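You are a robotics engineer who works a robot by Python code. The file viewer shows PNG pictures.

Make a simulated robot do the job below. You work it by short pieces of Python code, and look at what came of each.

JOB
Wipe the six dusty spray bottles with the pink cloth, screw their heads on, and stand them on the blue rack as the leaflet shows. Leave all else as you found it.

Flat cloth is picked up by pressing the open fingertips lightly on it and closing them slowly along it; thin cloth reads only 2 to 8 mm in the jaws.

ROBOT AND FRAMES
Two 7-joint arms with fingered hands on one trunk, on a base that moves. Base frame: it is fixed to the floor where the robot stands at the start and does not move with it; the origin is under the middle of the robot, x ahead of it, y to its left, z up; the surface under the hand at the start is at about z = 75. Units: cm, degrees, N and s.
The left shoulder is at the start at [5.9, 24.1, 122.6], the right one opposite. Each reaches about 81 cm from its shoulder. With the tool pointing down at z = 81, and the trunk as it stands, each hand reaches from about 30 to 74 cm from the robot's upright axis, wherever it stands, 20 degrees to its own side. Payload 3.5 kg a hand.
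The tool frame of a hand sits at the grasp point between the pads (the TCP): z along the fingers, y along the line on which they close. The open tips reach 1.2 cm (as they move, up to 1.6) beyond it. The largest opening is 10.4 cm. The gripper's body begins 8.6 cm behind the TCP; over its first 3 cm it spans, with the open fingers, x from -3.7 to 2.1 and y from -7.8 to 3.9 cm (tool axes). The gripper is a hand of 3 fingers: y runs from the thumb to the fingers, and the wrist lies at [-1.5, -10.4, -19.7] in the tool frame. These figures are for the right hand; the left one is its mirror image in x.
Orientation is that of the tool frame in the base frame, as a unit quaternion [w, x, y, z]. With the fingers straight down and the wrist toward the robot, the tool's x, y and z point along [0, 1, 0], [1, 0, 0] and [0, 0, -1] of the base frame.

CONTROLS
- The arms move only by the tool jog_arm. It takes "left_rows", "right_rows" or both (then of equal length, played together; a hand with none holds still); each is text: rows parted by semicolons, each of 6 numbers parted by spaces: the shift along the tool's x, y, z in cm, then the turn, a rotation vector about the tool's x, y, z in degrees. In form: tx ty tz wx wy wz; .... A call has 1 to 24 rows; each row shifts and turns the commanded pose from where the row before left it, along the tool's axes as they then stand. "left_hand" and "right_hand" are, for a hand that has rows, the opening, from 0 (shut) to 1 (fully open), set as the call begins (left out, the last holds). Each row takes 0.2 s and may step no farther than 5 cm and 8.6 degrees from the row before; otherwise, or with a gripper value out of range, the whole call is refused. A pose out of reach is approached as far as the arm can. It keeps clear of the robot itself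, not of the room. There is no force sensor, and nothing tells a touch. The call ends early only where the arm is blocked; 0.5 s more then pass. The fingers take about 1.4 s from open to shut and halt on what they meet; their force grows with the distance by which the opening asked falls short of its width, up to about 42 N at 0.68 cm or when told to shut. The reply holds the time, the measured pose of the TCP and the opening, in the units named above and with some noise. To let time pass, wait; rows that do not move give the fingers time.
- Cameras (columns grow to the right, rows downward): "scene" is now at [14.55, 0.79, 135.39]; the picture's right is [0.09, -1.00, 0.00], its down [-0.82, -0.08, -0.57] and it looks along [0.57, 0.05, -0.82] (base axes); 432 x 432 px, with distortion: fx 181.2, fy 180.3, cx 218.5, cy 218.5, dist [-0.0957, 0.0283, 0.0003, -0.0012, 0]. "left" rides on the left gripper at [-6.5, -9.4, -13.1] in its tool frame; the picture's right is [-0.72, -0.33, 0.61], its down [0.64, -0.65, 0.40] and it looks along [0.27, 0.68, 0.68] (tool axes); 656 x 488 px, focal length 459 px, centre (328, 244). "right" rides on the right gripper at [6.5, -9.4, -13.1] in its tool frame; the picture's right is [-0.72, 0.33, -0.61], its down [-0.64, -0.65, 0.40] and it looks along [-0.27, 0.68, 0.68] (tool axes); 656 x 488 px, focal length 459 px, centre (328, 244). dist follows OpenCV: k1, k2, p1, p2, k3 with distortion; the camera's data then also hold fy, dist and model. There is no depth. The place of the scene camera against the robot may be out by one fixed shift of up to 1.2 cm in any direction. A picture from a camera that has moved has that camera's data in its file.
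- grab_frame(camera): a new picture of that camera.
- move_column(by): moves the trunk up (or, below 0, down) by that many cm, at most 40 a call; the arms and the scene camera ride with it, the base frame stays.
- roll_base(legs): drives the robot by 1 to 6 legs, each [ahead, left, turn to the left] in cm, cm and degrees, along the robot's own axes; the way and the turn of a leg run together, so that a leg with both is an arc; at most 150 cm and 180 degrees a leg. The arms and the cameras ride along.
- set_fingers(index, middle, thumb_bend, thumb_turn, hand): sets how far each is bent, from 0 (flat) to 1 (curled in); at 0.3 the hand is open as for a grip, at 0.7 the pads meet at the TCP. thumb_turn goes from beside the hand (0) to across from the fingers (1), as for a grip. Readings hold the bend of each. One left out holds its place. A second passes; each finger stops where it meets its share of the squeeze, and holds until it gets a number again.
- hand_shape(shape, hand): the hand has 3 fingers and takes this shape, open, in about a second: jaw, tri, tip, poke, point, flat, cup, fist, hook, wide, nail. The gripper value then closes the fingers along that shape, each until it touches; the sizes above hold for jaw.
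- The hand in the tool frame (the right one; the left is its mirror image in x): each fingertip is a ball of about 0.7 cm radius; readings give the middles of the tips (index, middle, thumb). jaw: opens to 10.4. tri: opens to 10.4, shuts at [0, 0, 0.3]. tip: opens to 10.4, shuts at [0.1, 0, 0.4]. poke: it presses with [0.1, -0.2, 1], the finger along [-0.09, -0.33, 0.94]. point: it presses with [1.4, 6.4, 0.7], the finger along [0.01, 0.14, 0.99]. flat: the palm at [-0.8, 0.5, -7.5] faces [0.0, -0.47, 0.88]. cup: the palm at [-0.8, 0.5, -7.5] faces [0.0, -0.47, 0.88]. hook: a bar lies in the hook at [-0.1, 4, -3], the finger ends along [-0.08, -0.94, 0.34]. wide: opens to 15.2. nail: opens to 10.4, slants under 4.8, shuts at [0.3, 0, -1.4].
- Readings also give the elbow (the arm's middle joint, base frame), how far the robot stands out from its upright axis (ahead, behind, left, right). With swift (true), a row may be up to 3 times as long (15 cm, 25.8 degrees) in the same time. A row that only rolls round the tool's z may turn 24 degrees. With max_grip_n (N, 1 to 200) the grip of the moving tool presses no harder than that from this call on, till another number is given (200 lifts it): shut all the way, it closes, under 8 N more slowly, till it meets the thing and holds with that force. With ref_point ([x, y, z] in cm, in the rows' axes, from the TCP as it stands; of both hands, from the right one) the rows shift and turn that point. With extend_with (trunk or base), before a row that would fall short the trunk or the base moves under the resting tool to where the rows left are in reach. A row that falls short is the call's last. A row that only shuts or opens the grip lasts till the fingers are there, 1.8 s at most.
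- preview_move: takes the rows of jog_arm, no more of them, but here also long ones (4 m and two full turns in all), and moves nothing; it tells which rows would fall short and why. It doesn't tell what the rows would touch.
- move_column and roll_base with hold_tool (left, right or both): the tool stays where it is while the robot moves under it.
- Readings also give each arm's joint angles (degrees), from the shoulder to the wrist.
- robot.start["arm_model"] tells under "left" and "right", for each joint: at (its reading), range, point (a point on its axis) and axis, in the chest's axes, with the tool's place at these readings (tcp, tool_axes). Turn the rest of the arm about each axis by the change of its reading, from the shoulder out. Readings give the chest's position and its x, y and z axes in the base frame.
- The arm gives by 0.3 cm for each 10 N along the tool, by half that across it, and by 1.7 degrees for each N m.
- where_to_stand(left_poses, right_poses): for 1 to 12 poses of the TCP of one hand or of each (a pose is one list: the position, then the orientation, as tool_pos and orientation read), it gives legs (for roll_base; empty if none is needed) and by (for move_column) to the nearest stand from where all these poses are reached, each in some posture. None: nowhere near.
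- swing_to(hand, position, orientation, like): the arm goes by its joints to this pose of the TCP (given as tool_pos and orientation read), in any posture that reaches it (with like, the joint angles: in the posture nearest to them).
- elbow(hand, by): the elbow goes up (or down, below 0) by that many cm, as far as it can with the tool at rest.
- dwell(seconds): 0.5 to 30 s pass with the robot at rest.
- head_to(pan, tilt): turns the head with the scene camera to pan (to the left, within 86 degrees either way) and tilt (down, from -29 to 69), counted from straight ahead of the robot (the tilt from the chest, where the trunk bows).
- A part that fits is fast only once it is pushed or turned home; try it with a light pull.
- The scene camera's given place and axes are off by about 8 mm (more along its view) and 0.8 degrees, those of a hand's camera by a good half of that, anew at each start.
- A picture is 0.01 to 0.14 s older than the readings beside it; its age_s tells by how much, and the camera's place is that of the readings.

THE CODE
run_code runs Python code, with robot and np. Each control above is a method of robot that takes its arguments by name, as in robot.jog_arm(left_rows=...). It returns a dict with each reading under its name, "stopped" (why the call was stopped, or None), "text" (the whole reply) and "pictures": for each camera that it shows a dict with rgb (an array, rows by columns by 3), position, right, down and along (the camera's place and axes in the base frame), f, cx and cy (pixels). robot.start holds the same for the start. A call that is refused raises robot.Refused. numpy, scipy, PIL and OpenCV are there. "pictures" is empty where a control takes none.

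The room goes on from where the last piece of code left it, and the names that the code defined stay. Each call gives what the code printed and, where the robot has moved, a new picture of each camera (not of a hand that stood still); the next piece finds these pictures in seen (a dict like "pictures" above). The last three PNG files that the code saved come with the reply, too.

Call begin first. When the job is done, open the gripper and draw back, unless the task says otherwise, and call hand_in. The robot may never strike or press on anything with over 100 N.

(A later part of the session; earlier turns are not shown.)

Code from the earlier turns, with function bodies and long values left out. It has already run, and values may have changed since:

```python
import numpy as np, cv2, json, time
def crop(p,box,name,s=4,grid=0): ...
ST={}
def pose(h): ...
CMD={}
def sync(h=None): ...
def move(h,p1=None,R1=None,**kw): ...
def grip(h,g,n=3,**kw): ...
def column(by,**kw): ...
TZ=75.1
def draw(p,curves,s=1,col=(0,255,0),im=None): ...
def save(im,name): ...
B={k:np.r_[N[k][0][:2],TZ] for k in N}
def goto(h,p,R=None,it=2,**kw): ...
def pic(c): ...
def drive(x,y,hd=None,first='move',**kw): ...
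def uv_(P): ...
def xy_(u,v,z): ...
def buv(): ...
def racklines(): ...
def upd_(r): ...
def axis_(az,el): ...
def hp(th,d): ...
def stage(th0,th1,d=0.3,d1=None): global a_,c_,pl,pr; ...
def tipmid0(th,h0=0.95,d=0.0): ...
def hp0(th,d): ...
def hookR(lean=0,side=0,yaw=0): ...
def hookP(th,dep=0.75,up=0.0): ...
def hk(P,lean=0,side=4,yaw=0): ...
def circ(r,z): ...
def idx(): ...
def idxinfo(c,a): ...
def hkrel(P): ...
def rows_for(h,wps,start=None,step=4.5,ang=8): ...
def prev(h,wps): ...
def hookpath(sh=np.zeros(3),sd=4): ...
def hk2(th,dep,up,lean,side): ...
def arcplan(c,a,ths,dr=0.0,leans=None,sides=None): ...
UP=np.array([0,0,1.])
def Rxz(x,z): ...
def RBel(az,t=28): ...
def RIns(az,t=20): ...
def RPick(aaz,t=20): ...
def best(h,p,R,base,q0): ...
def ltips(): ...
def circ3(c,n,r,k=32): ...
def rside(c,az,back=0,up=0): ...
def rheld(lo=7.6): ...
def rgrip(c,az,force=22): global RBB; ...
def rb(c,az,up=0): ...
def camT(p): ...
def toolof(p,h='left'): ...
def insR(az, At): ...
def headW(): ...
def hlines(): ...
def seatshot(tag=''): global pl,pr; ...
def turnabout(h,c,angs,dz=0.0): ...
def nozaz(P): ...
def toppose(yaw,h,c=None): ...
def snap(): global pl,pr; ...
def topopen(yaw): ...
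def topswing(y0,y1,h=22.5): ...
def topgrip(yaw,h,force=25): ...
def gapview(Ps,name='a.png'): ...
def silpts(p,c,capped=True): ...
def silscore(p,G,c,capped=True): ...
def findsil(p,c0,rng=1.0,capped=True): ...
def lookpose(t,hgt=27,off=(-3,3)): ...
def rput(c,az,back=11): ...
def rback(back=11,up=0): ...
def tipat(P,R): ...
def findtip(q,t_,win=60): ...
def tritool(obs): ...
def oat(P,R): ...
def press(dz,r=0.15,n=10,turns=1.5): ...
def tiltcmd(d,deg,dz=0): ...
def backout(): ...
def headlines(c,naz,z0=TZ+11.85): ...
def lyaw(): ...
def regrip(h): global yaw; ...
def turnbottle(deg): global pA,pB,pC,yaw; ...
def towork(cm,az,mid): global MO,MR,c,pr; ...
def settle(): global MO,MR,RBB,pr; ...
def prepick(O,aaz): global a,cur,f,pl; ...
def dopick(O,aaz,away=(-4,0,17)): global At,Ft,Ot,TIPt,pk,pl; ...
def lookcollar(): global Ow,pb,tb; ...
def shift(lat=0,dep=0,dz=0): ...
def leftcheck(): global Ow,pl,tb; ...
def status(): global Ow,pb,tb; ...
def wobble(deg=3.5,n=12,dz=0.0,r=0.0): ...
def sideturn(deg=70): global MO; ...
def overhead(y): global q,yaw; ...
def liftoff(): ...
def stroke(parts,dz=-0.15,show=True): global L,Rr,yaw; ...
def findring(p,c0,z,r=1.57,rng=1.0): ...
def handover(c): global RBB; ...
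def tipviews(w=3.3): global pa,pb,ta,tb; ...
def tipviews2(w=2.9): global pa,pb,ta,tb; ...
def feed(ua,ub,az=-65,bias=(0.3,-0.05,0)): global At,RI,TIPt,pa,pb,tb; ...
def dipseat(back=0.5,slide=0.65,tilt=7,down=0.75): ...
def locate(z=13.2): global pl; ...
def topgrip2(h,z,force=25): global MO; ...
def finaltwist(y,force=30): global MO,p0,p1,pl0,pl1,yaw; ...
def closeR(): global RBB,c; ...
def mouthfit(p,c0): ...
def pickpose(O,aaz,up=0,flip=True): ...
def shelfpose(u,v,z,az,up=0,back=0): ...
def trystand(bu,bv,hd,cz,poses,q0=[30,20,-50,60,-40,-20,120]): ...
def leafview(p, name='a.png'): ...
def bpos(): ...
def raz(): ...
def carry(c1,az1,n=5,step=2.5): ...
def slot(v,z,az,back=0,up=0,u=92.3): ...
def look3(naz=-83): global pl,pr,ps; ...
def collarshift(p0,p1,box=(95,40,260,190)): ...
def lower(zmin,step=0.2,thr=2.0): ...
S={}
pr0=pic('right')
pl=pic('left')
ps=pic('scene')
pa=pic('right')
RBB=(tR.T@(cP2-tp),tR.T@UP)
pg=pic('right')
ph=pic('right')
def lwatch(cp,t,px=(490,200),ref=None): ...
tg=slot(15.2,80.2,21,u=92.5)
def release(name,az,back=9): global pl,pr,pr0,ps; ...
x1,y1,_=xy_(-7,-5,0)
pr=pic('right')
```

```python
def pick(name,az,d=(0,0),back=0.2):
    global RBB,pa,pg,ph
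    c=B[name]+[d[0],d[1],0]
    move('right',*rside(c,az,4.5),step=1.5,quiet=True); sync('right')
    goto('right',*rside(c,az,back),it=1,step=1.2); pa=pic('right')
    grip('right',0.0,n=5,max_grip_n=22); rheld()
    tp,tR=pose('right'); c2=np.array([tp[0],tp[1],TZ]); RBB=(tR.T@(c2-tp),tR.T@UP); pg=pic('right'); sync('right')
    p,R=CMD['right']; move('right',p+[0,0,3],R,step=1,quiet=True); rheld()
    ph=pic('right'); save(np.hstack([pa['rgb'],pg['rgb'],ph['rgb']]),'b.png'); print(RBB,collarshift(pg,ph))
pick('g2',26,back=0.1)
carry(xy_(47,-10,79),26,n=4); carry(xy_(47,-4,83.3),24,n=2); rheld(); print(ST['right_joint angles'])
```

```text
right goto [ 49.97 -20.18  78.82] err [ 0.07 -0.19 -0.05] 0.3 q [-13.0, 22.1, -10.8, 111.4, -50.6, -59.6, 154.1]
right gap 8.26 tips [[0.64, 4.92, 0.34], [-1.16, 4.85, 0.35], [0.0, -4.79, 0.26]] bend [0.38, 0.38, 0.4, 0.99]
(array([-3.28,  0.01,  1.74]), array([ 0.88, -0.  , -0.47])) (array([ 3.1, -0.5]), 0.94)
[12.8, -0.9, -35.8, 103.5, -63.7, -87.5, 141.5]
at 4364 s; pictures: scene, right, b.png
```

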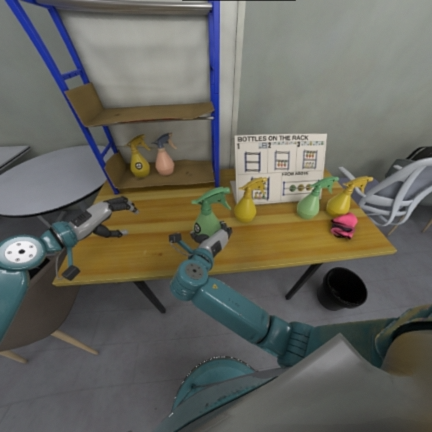

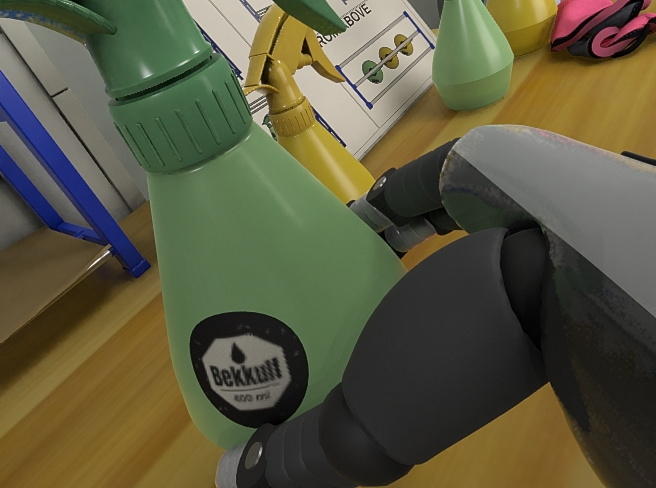

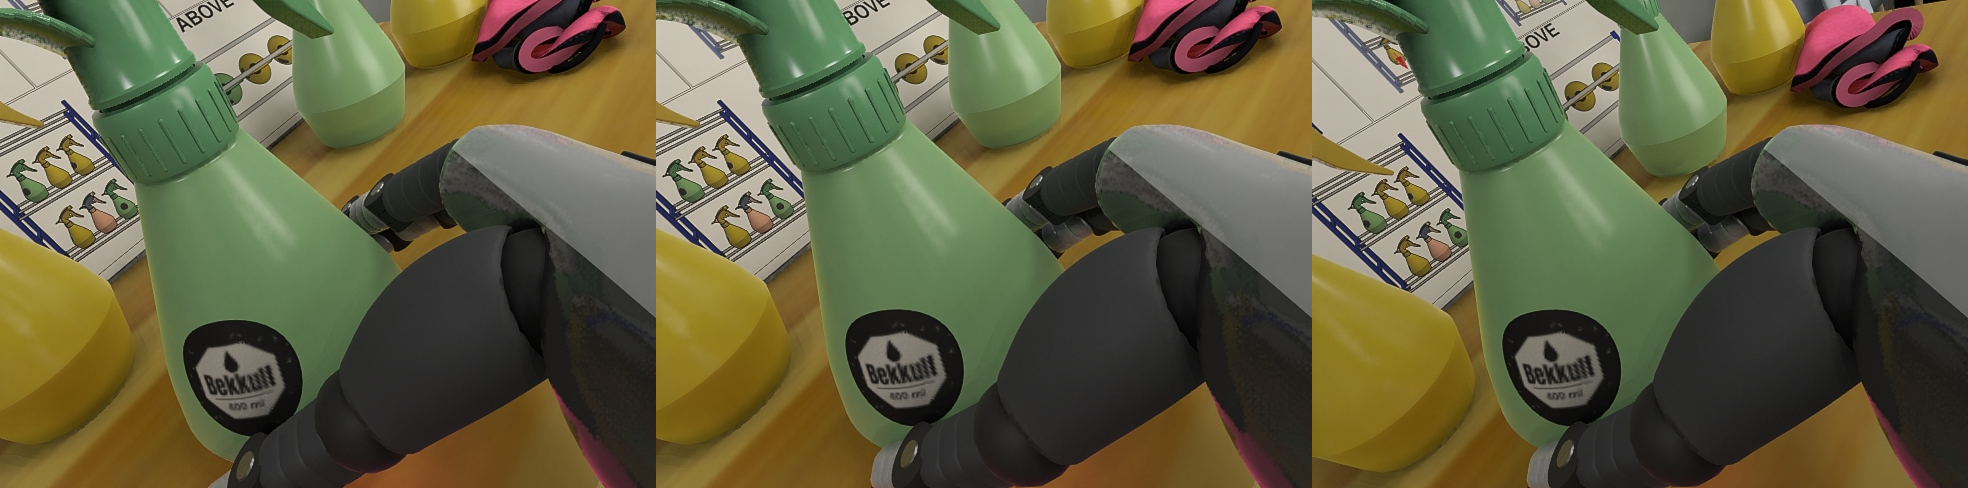

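```python
x,y,_=xy_(15.5,5.5,0); drive(x,y,27); sync('right'); sync('left'); print(buv(),uv_(bpos()),uv_(pose('left')[0]))
lwatch((52,33,100),(88,2,87))
carry(xy_(75.5,1.0,83.0),20); rheld(); print(uv_(bpos()))
print(collarshift(ph,pic('right')))
look3(-83)
```

```text
base [15.1, 7.6, 27.1] L [63.76 36.99 94.84] R [68.44 15.51 86.99]
[15.94  5.62] [69.86  6.67 83.28] [67.94 28.6  94.84]
left at [68.18 28.57 95.43] [40.8, 23.9, -30.4, 94.9, 74.9, -43.8, -34.9]
[75.28  1.06 82.94]
(array([ 9.3, -0.9]), 0.53)
at 4371 s; pictures: scene, right, left, a.png
```

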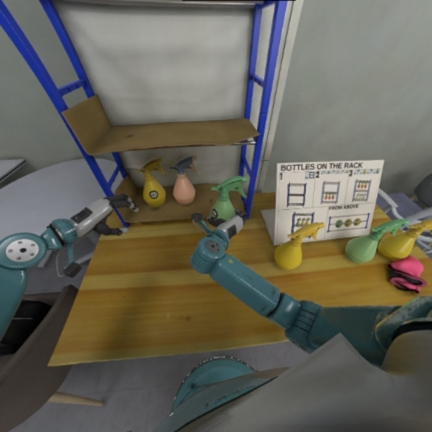

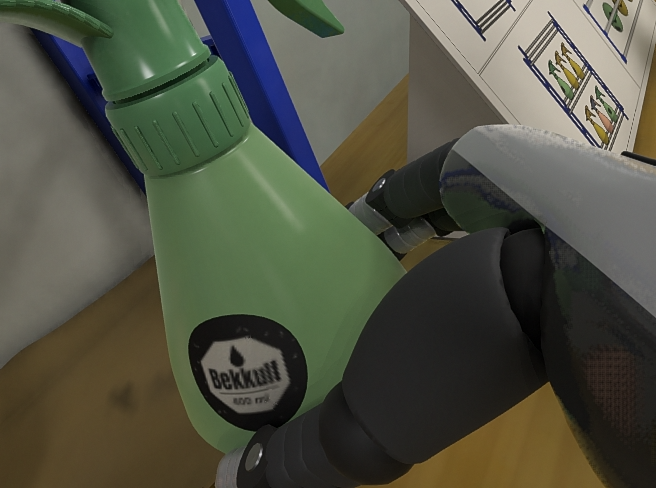

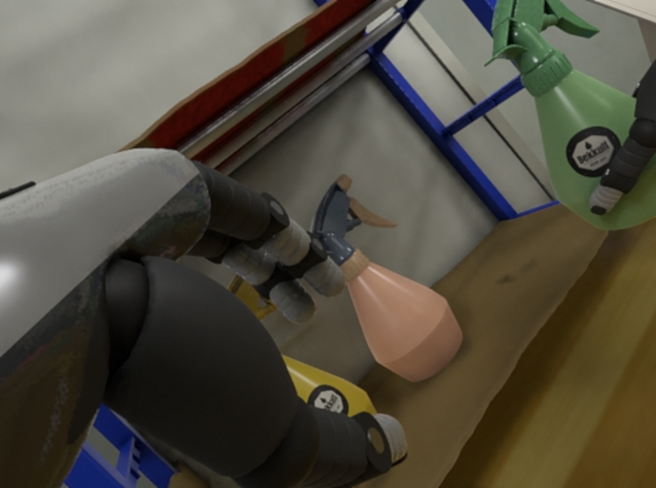

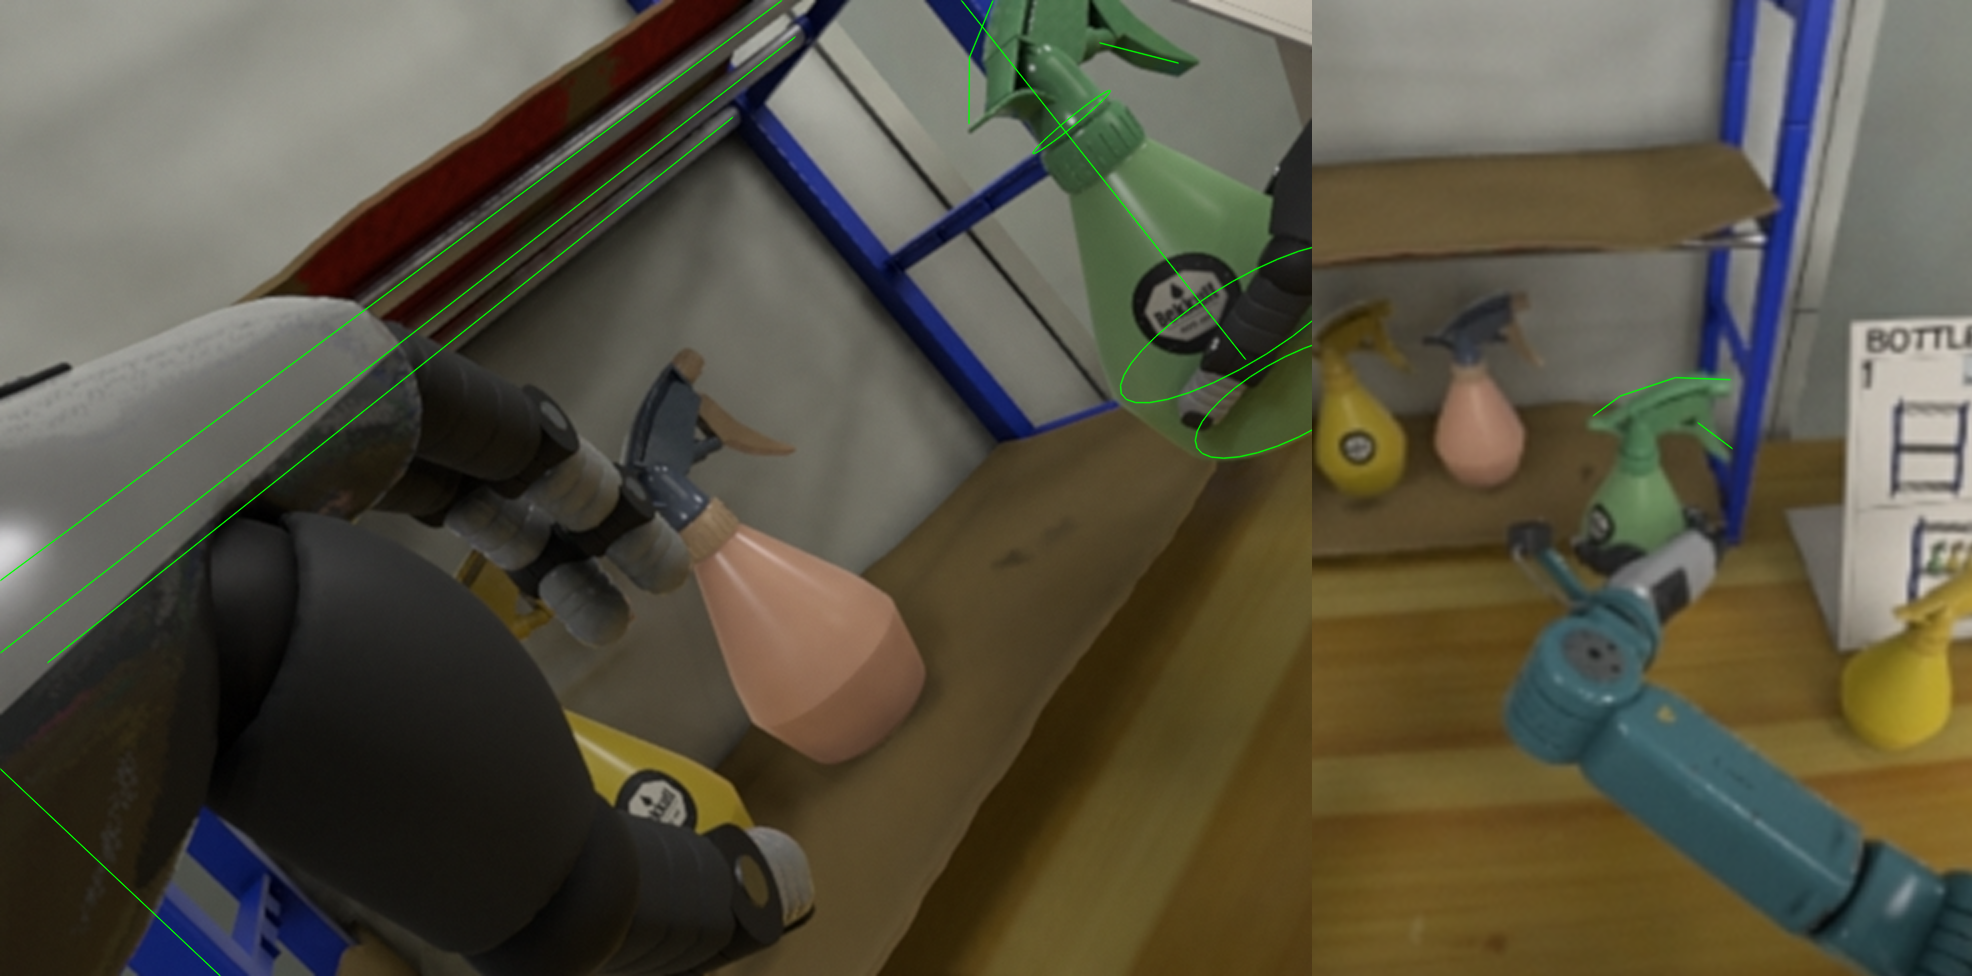

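```python
carry(xy_(79,2.8,82.8),22,n=2,step=1.5); carry(xy_(86,2.8,82.8),22,n=3,step=1.5); rheld(); print(uv_(bpos()))
look3(-83)
```

```text
[85.84  2.91 82.61]
at 4374 s; pictures: scene, right, a.png
```

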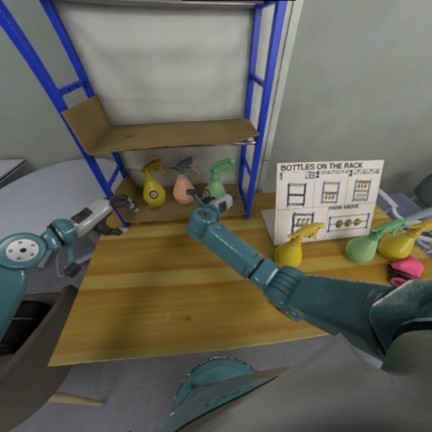

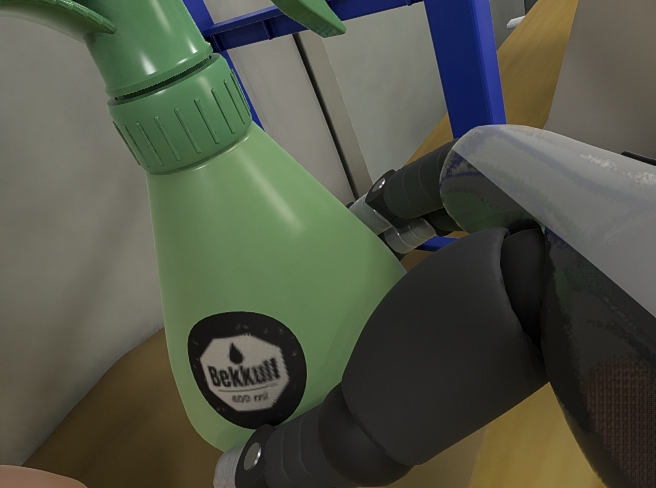

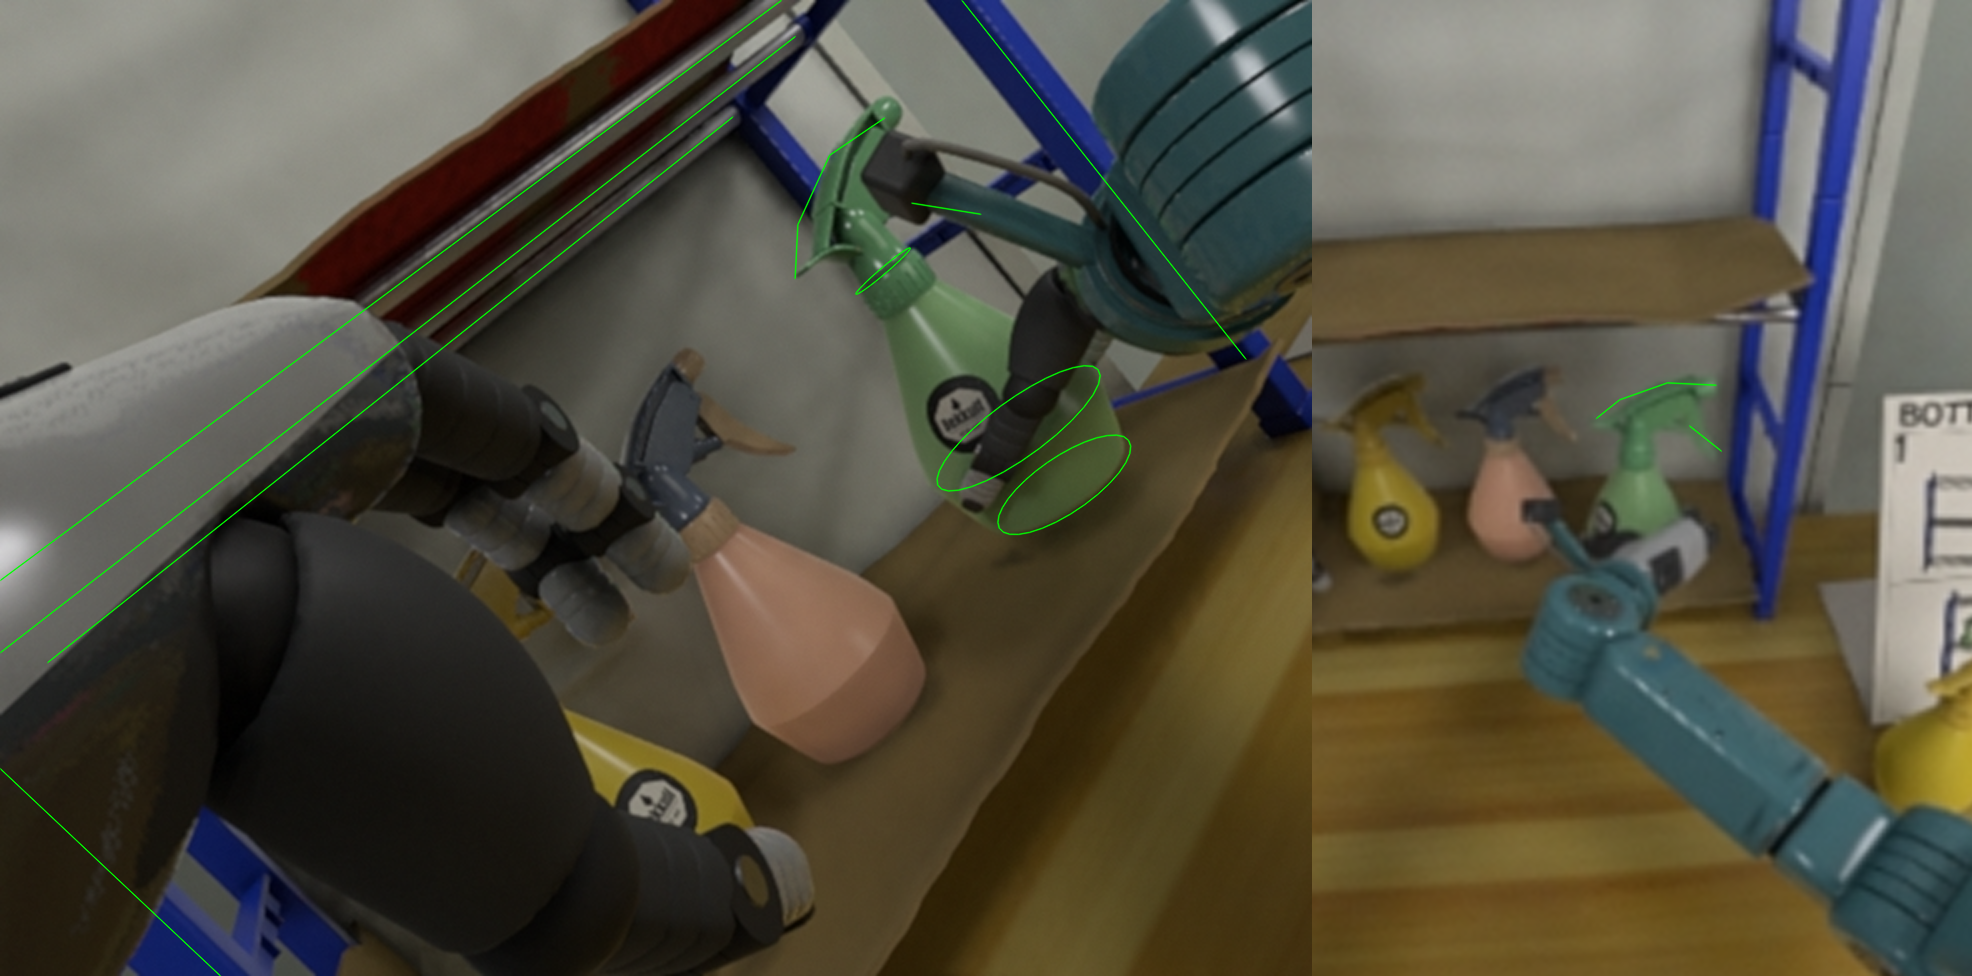

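```python
tg=xy_(92.3,2.9,80.2)
carry(tg+[0,0,1.8],22,n=4,step=1.2); sync('right')
goto('right',*rb(tg,22,1.0),it=1,step=0.6); sync('right')
lower(79.5,thr=3)
look3(-83)
```

```text
right goto [91.04 14.47 84.89] err [-0.14 -0.15 -0.02] 0.4 q [45.6, 2.4, -24.5, 53.3, -50.2, -64.2, 153.6]
80.98 [92.11  2.95 80.96] [ 0. -0.] 0.99 8.09
80.78 [92.27  2.88 80.75] [ 0.1 -0.1] 0.99 8.09
80.58 [92.1   2.89 80.53] [-3.   4.5] 0.94 8.23
at 4381 s; pictures: scene, right, a.png
```

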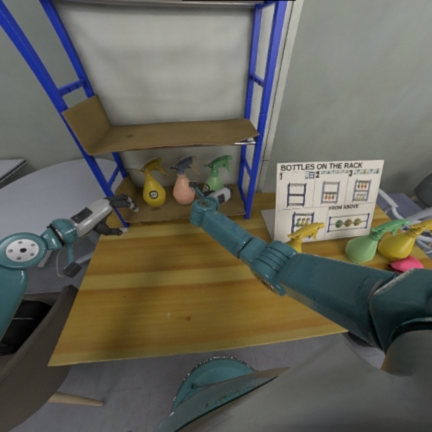

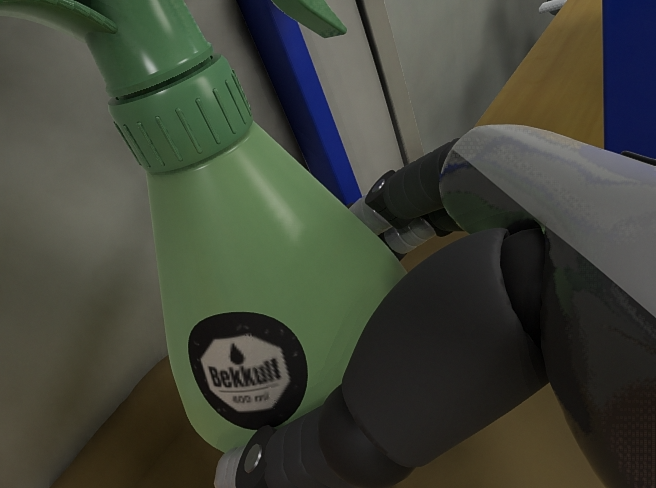

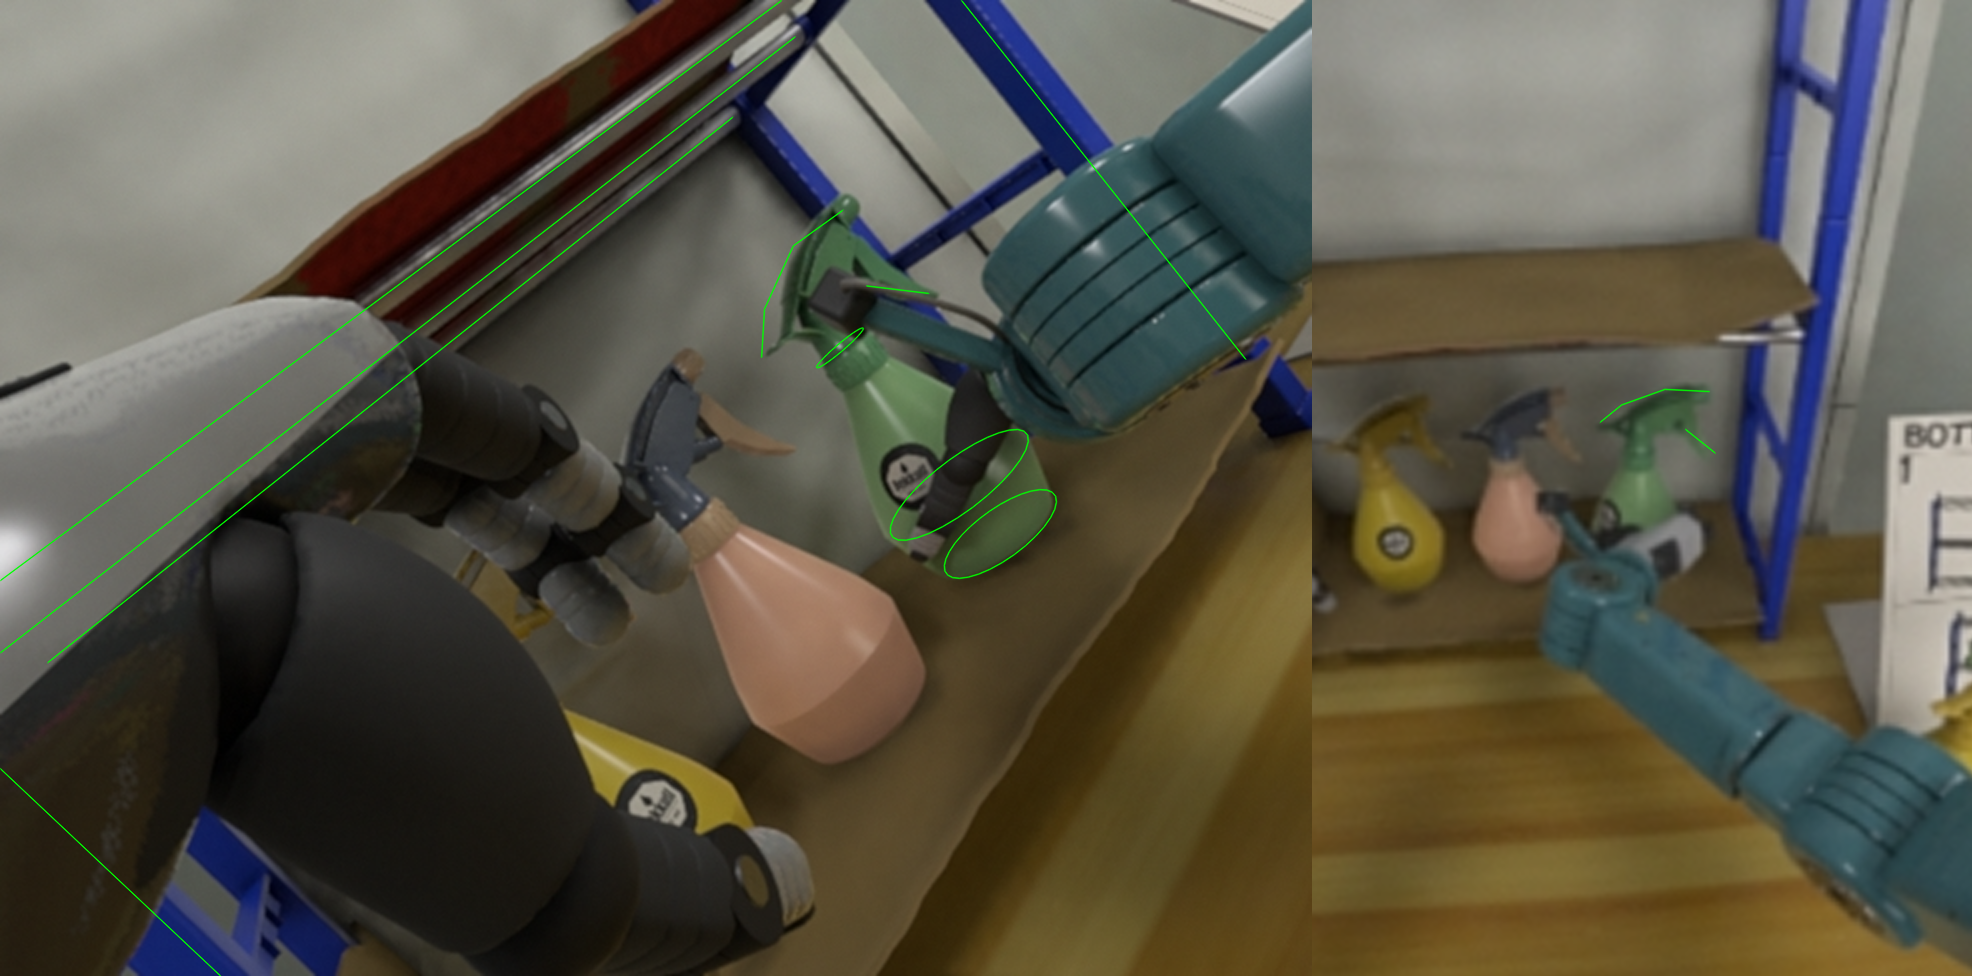

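```python
lower(79.7,thr=5)
pl=pic('left'); crop(pl,(420,190,560,320),'a.png',6)
```

```text
80.38 [92.18  3.   80.27] [ 0. -0.] 1.0 8.23
80.18 [92.29  2.84 80.14] [-0.8 -0. ] 0.97 8.23
79.98 [92.37  2.89 80.01] [-5.1  0.6] 0.93 8.23
at 4382 s; pictures: scene, right, a.png
```

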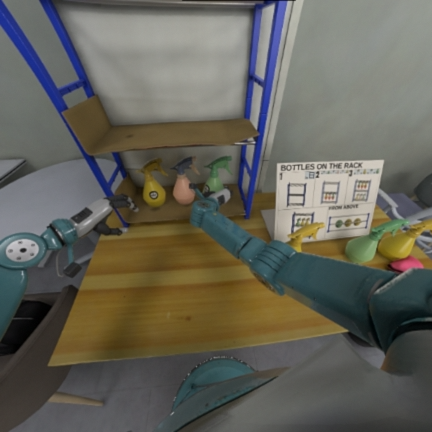

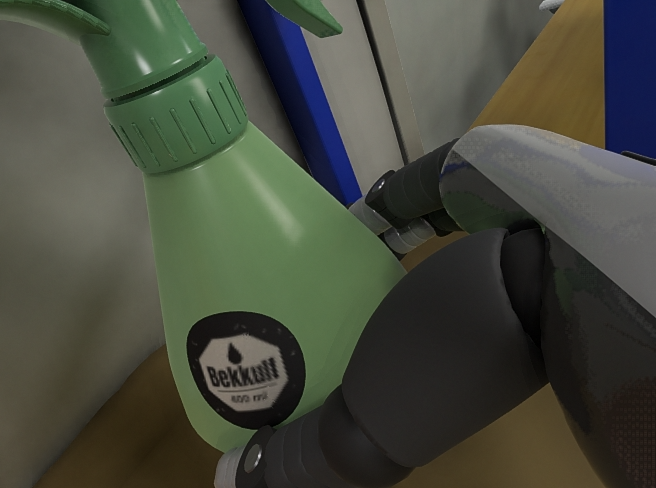

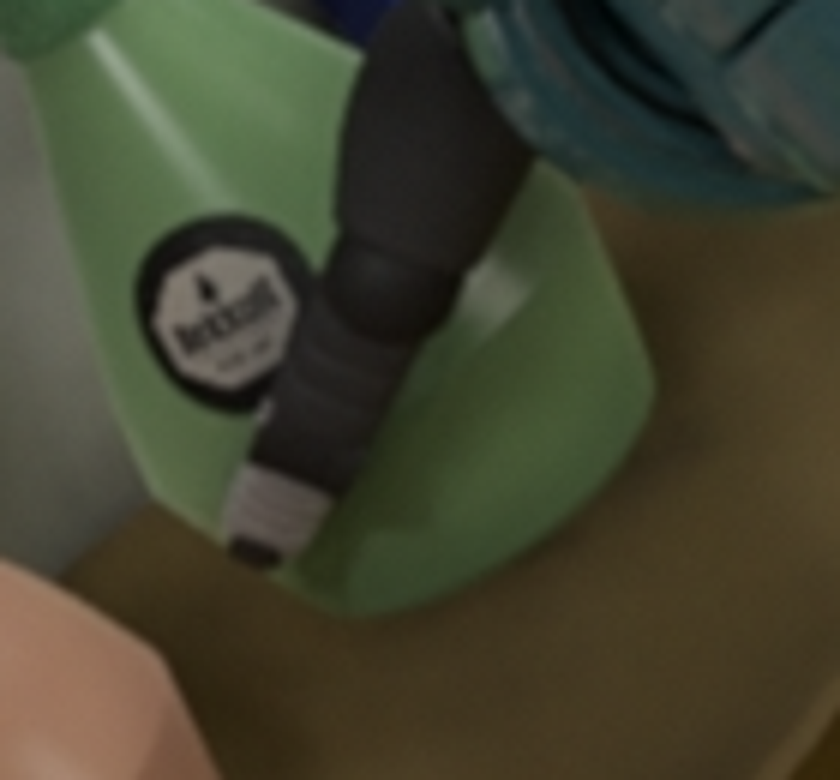

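```python
def release(name,az,back=9):
    global pl,pr,pr0,ps
    p,R=CMD['right']; move('right',p-[0,0,0.08],R,quiet=True)
    S[name]=bpos(); print(uv_(S[name]))
    grip('right',1.0,n=5)
    for i in range(3):
        if ST['right_finger_gap']>10.0: break
        grip('right',1.0,n=3)
    sync('right'); pr0=pic('right')
    p,R=CMD['right']; move('right',p-R[:,2]*6,R,step=1.2,quiet=True)
    p,R=CMD['right']; move('right',p-axis_(az,0)*back,R,step=2,quiet=True)
    pl=pic('left'); pr=pic('right'); crop(pl,(280,60,600,420),'a.png',3); save(np.hstack([pr0['rgb'],pr['rgb']]),'b.png')
release('g2',5,12)
```

```text
[92.38  2.88 79.99]
right gap 10.07 tips [[0.63, 5.77, 0.28], [-1.05, 5.94, 0.37], [0.06, -5.92, 0.26]] bend [0.31, 0.3, 0.28, 0.97]
at 4389 s; pictures: scene, right, a.png, b.png
```

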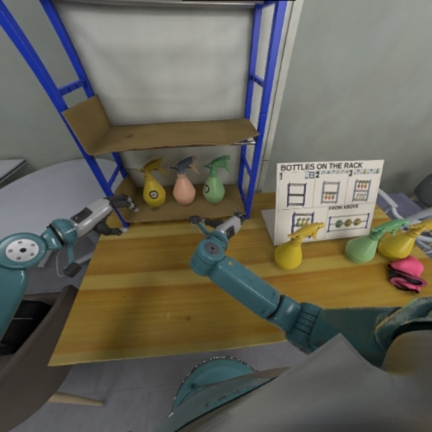

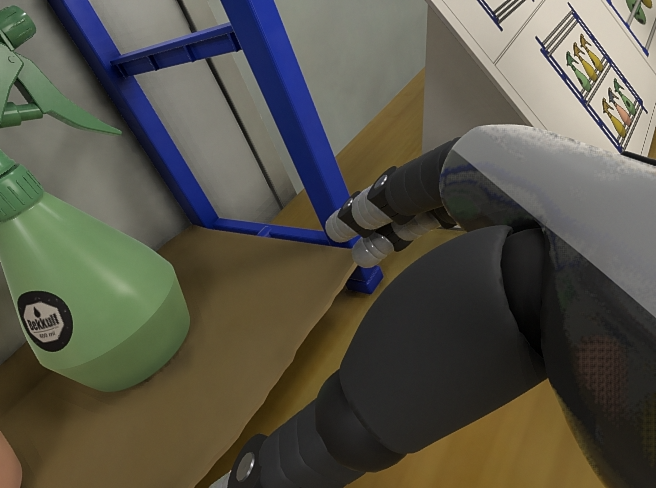

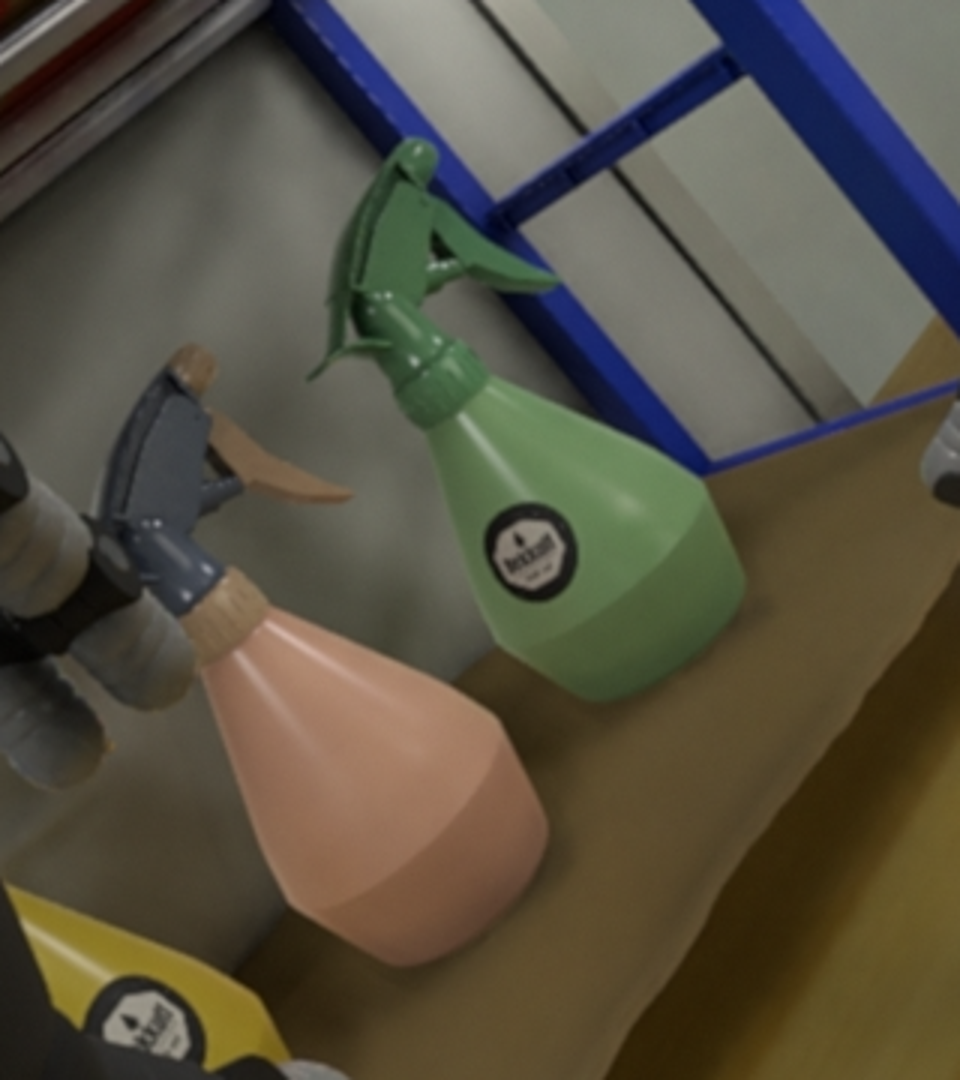

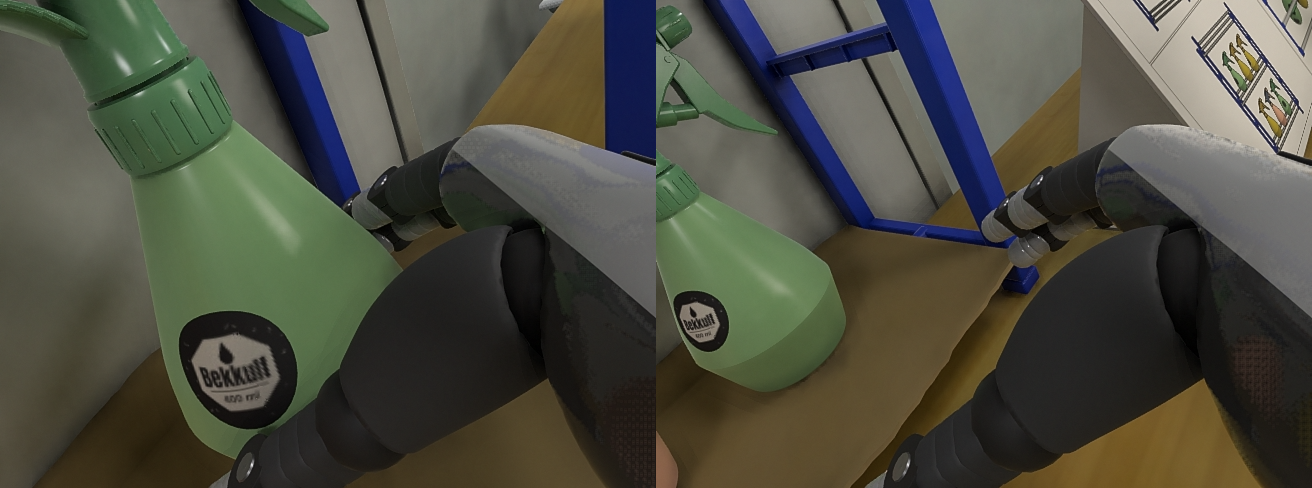

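```python
move('right',xy_(63,2,86.5),RBel(26),step=3,quiet=True); print(ST['right_joint angles'])
x1,y1,_=xy_(-3,5,0); drive(x1,y1,27); sync('right'); sync('left'); print(buv(),uv_(pose('right')[0]))
move('right',xy_(44,-20,86),RBel(28),step=3,quiet=True); print(ST['right_joint angles'])
x1,y1,_=xy_(-1,-12,0); drive(x1,y1,27); sync('right'); sync('left'); print(buv(),uv_(pose('right')[0]),uv_(pose('left')[0]))
p,R=rside(B['g1'],28,15); move('right',p+[0,0,2],R,step=2.5,quiet=True); sync('right'); print(uv_(pose('right')[0]),ST['right_joint angles'])
pr=pic('right'); save(draw(pr,headlines(B['g1'],-83)+headlines(B['y1'],-95),2),'a.png')
```

```text
[0.4, 8.6, -40.8, 119.0, -65.3, -91.1, 143.7]
base [-3.93, 4.39, 26.9] L [45.35 34.04 95.46] R [43.48  6.98 86.41]
[-3.5   4.25] [44.    1.4  86.41]
[-32.2, 35.8, -6.4, 134.8, -45.5, -68.6, 156.8]
base [0.54, -11.17, 27.1] L [49.87 18.53 95.5 ] R [ 50.95 -29.83  86.06]
[ -0.75 -11.3 ] [ 46.75 -36.07  86.05] [51.82 12.03 95.5 ]
[ 48.42 -52.74  88.19] [-47.0, 28.5, 33.9, 124.7, -18.4, -33.8, 143.2]
at 4402 s; pictures: scene, right, left, a.png
```

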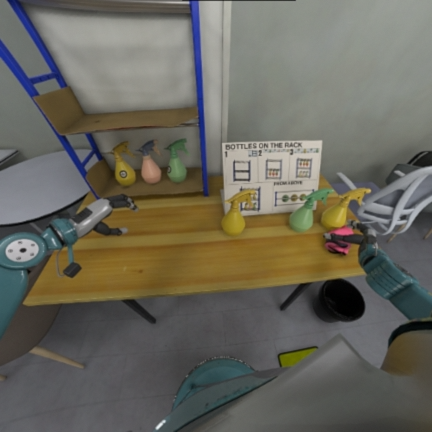

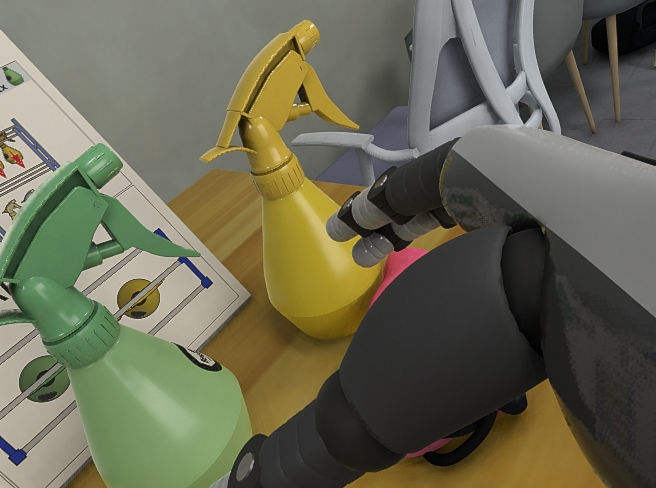

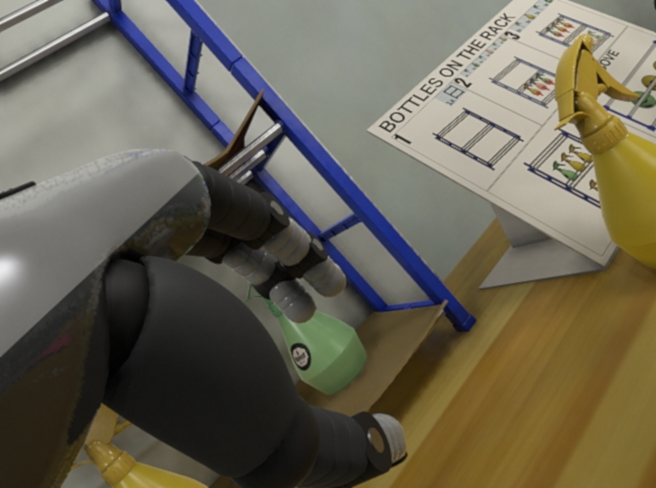

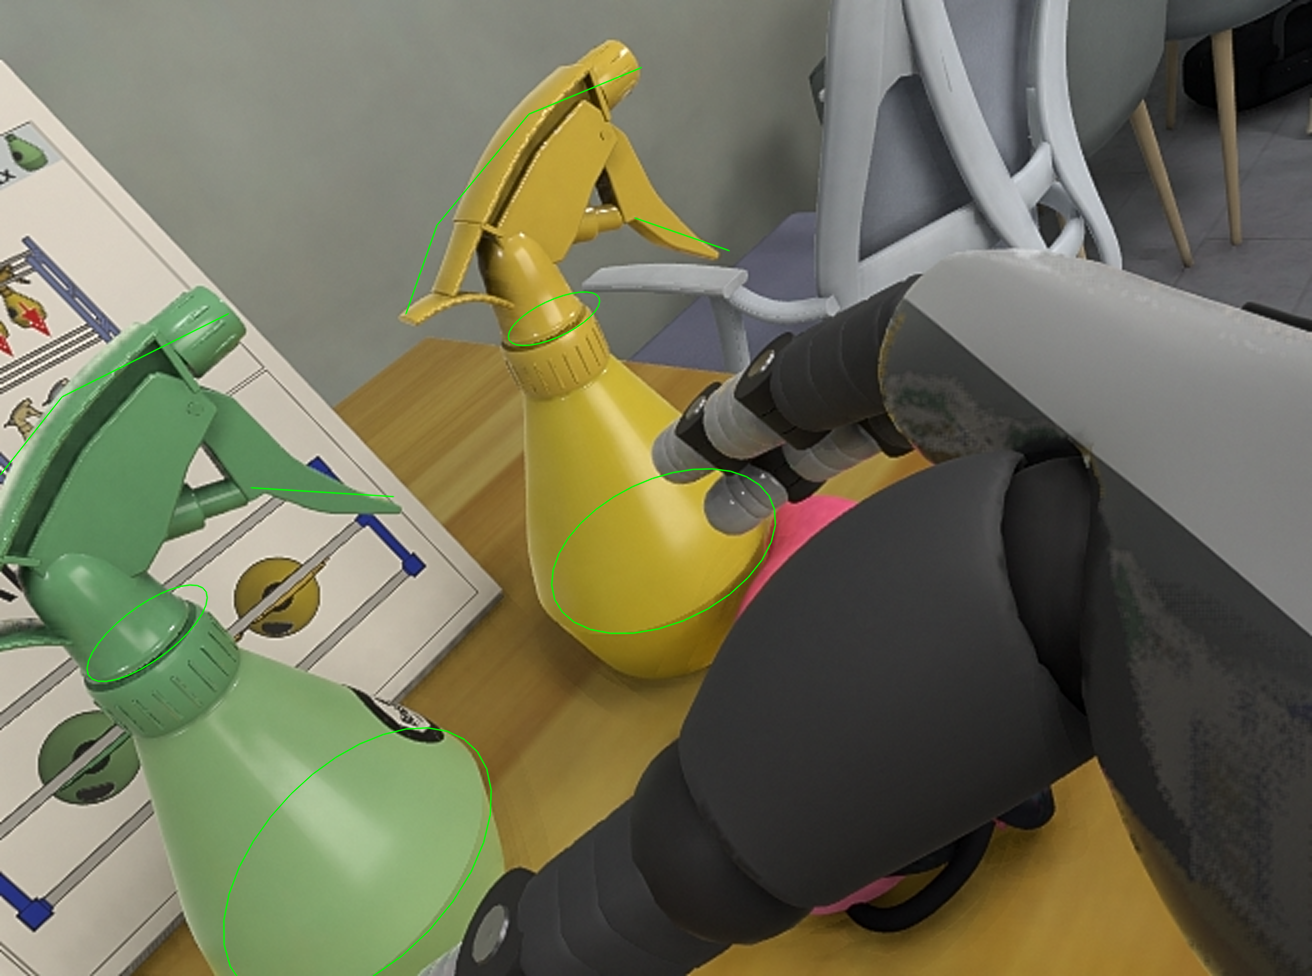

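```python
move('right',*rside(B['g1'],28,9,0.5),step=2,quiet=True); sync('right')
pick('g1',28,back=0.15); print(ST['right_joint angles'])
```

```text
right goto [ 66.41 -40.11  78.87] err [-0.05 -0.02 -0.07] 0.2 q [-12.0, 28.6, 14.4, 95.0, -29.3, -31.6, 141.4]
right gap 8.15 tips [[0.61, 4.69, 0.34], [-1.14, 4.5, 0.38], [-0.05, -4.98, 0.29]] bend [0.39, 0.41, 0.38, 0.98]
(array([-3.36,  0.  ,  1.79]), array([ 0.88, -0.  , -0.47])) (array([-1.9,  0.8]), 0.97)
[-14.2, 32.4, 14.6, 100.9, -23.9, -36.8, 139.5]
at 4413 s; pictures: scene, right, b.png
```

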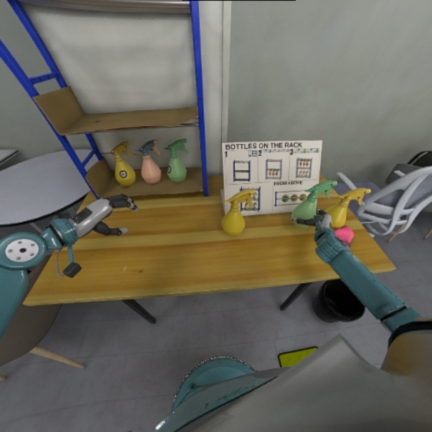

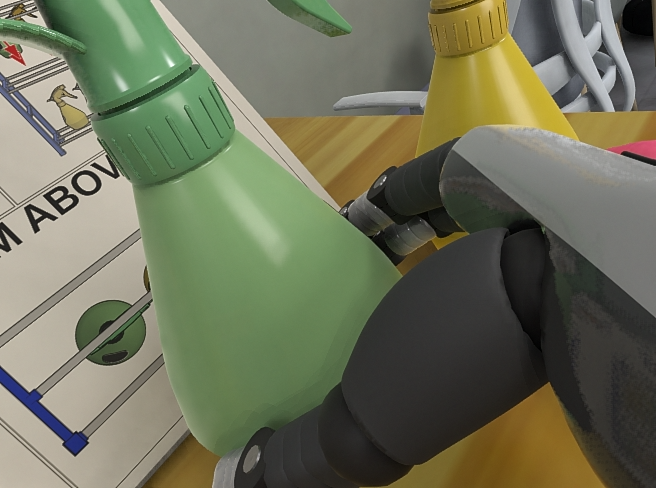

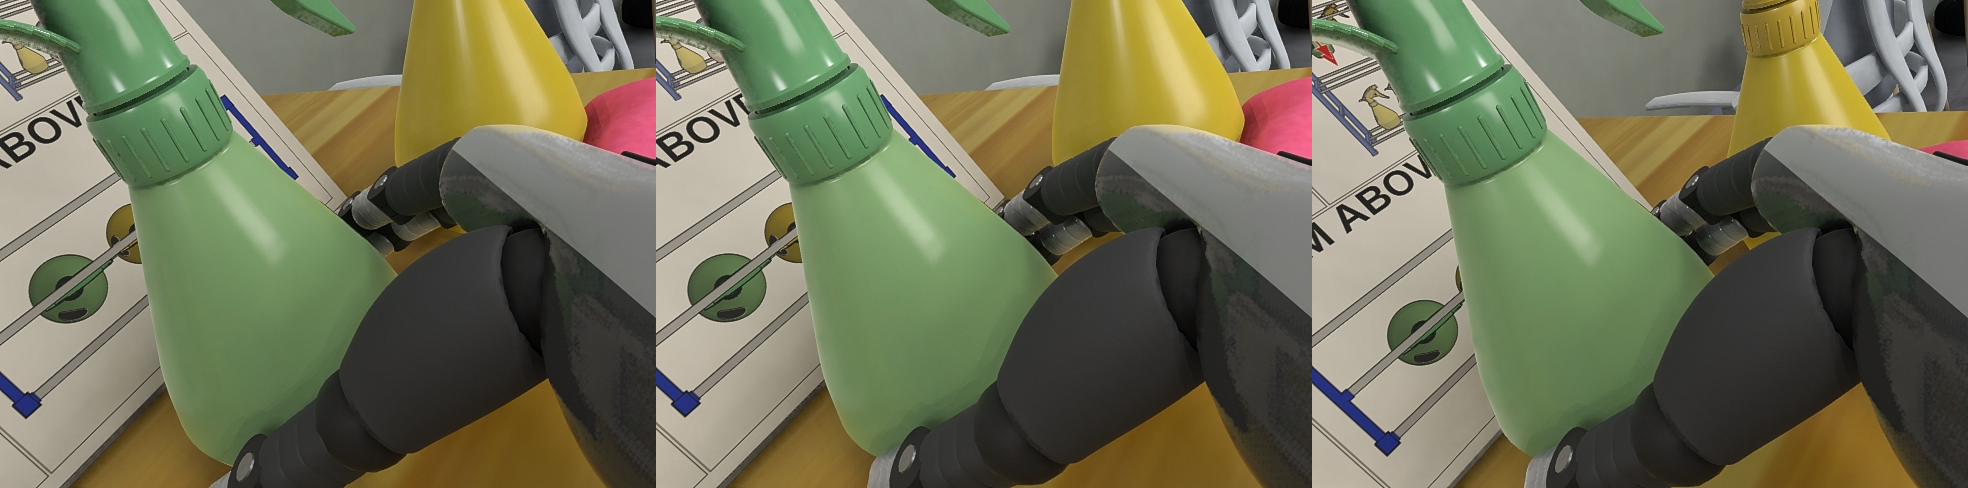

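```python
carry(xy_(53,-39,79.5),28,n=3); column(20); sync('right'); sync('left')
carry(xy_(50,-18,99.5),30,n=4,step=3); rheld(); print(ST['right_joint angles'])
for st in [(15,28,27,139),(16,29,27,137),(16,29,27,133)]:
    print(st)
    for o in trystand(*st,[shelfpose(92.3,28,109.8,30,u_,b) for b,u_ in ((26,2.5),(10,2.5),(0,2.5),(0,0))],q0=[10,20,-30,110,-50,-70,140]): print('    ',o)
x,y,_=xy_(16,29,0); drive(x,y,27); sync('right'); sync('left'); print(buv(),uv_(bpos()),uv_(pose('left')[0])); rheld()
upd_(robot.head_to(pan=-20,tilt=35))
ps=pic('scene'); save(draw(ps,racklines(),3),'a.png')
```

```text
chest [1.54, -10.84, 139.02] [0.8894, 0.4563, -0.0272] L [ 50.04  18.53 115.53] R [ 57.7  -32.01 103.11]
[-3.1, 11.4, -30.1, 109.9, -56.6, -75.8, 144.9]
(15, 28, 27, 139)
     (0.0, 13.8, array([  1.,   1., -14., 130., -48., -78., 111.]), array([ 28.,   7., 109.]))
     (0.0, 22.3, array([ 28.,  -1., -12.,  93., -45., -71., 119.]), array([ 41.,  13., 113.]))
     (0.0, 20.2, array([ 48.,  -3., -12.,  58., -47., -60., 131.]), array([ 48.,  16., 120.]))
     (0.0, 20.2, array([ 48.,  -3., -13.,  54., -49., -58., 135.]), array([ 48.,  16., 120.]))
(16, 29, 27, 137)
     (0.0, 8.2, array([  1.,   1., -14., 136., -47., -81., 107.]), array([ 29.,   8., 107.]))
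     (0.0, 22.6, array([ 27.,  -0., -12., 100., -43., -74., 114.]), array([ 42.,  13., 111.]))
     (0.0, 21.2, array([ 46.,  -2., -12.,  68., -45., -64., 125.]), array([ 48.,  17., 117.]))
     (0.0, 21.4, array([ 45.,  -2., -12.,  65., -46., -62., 128.]), array([ 48.,  16., 116.]))
(16, 29, 27, 133)
     (0.0, 3.2, array([  7.,  -2., -13., 141., -46., -88.,  99.]), array([ 32.,  11., 103.]))
     (0.0, 22.2, array([ 31.,  -1., -11., 104., -42., -80., 109.]), array([ 44.,  14., 108.]))
     (0.0, 21.9, array([ 48.,  -1., -12.,  74., -41., -70., 119.]), array([ 50.,  17., 113.]))
     (0.0, 22.2, array([ 47.,  -1., -13.,  72., -42., -68., 122.]), array([ 49.,  16., 113.]))
base [11.68, 30.96, 27.1] L [ 61.15  60.71 115.54] R [ 62.95  30.87 103.4 ]
[15.52 29.22] [66.43 22.58 99.7 ] [ 68.38  52.46 115.53]
at 4427 s; pictures: scene, right, left, a.png
```

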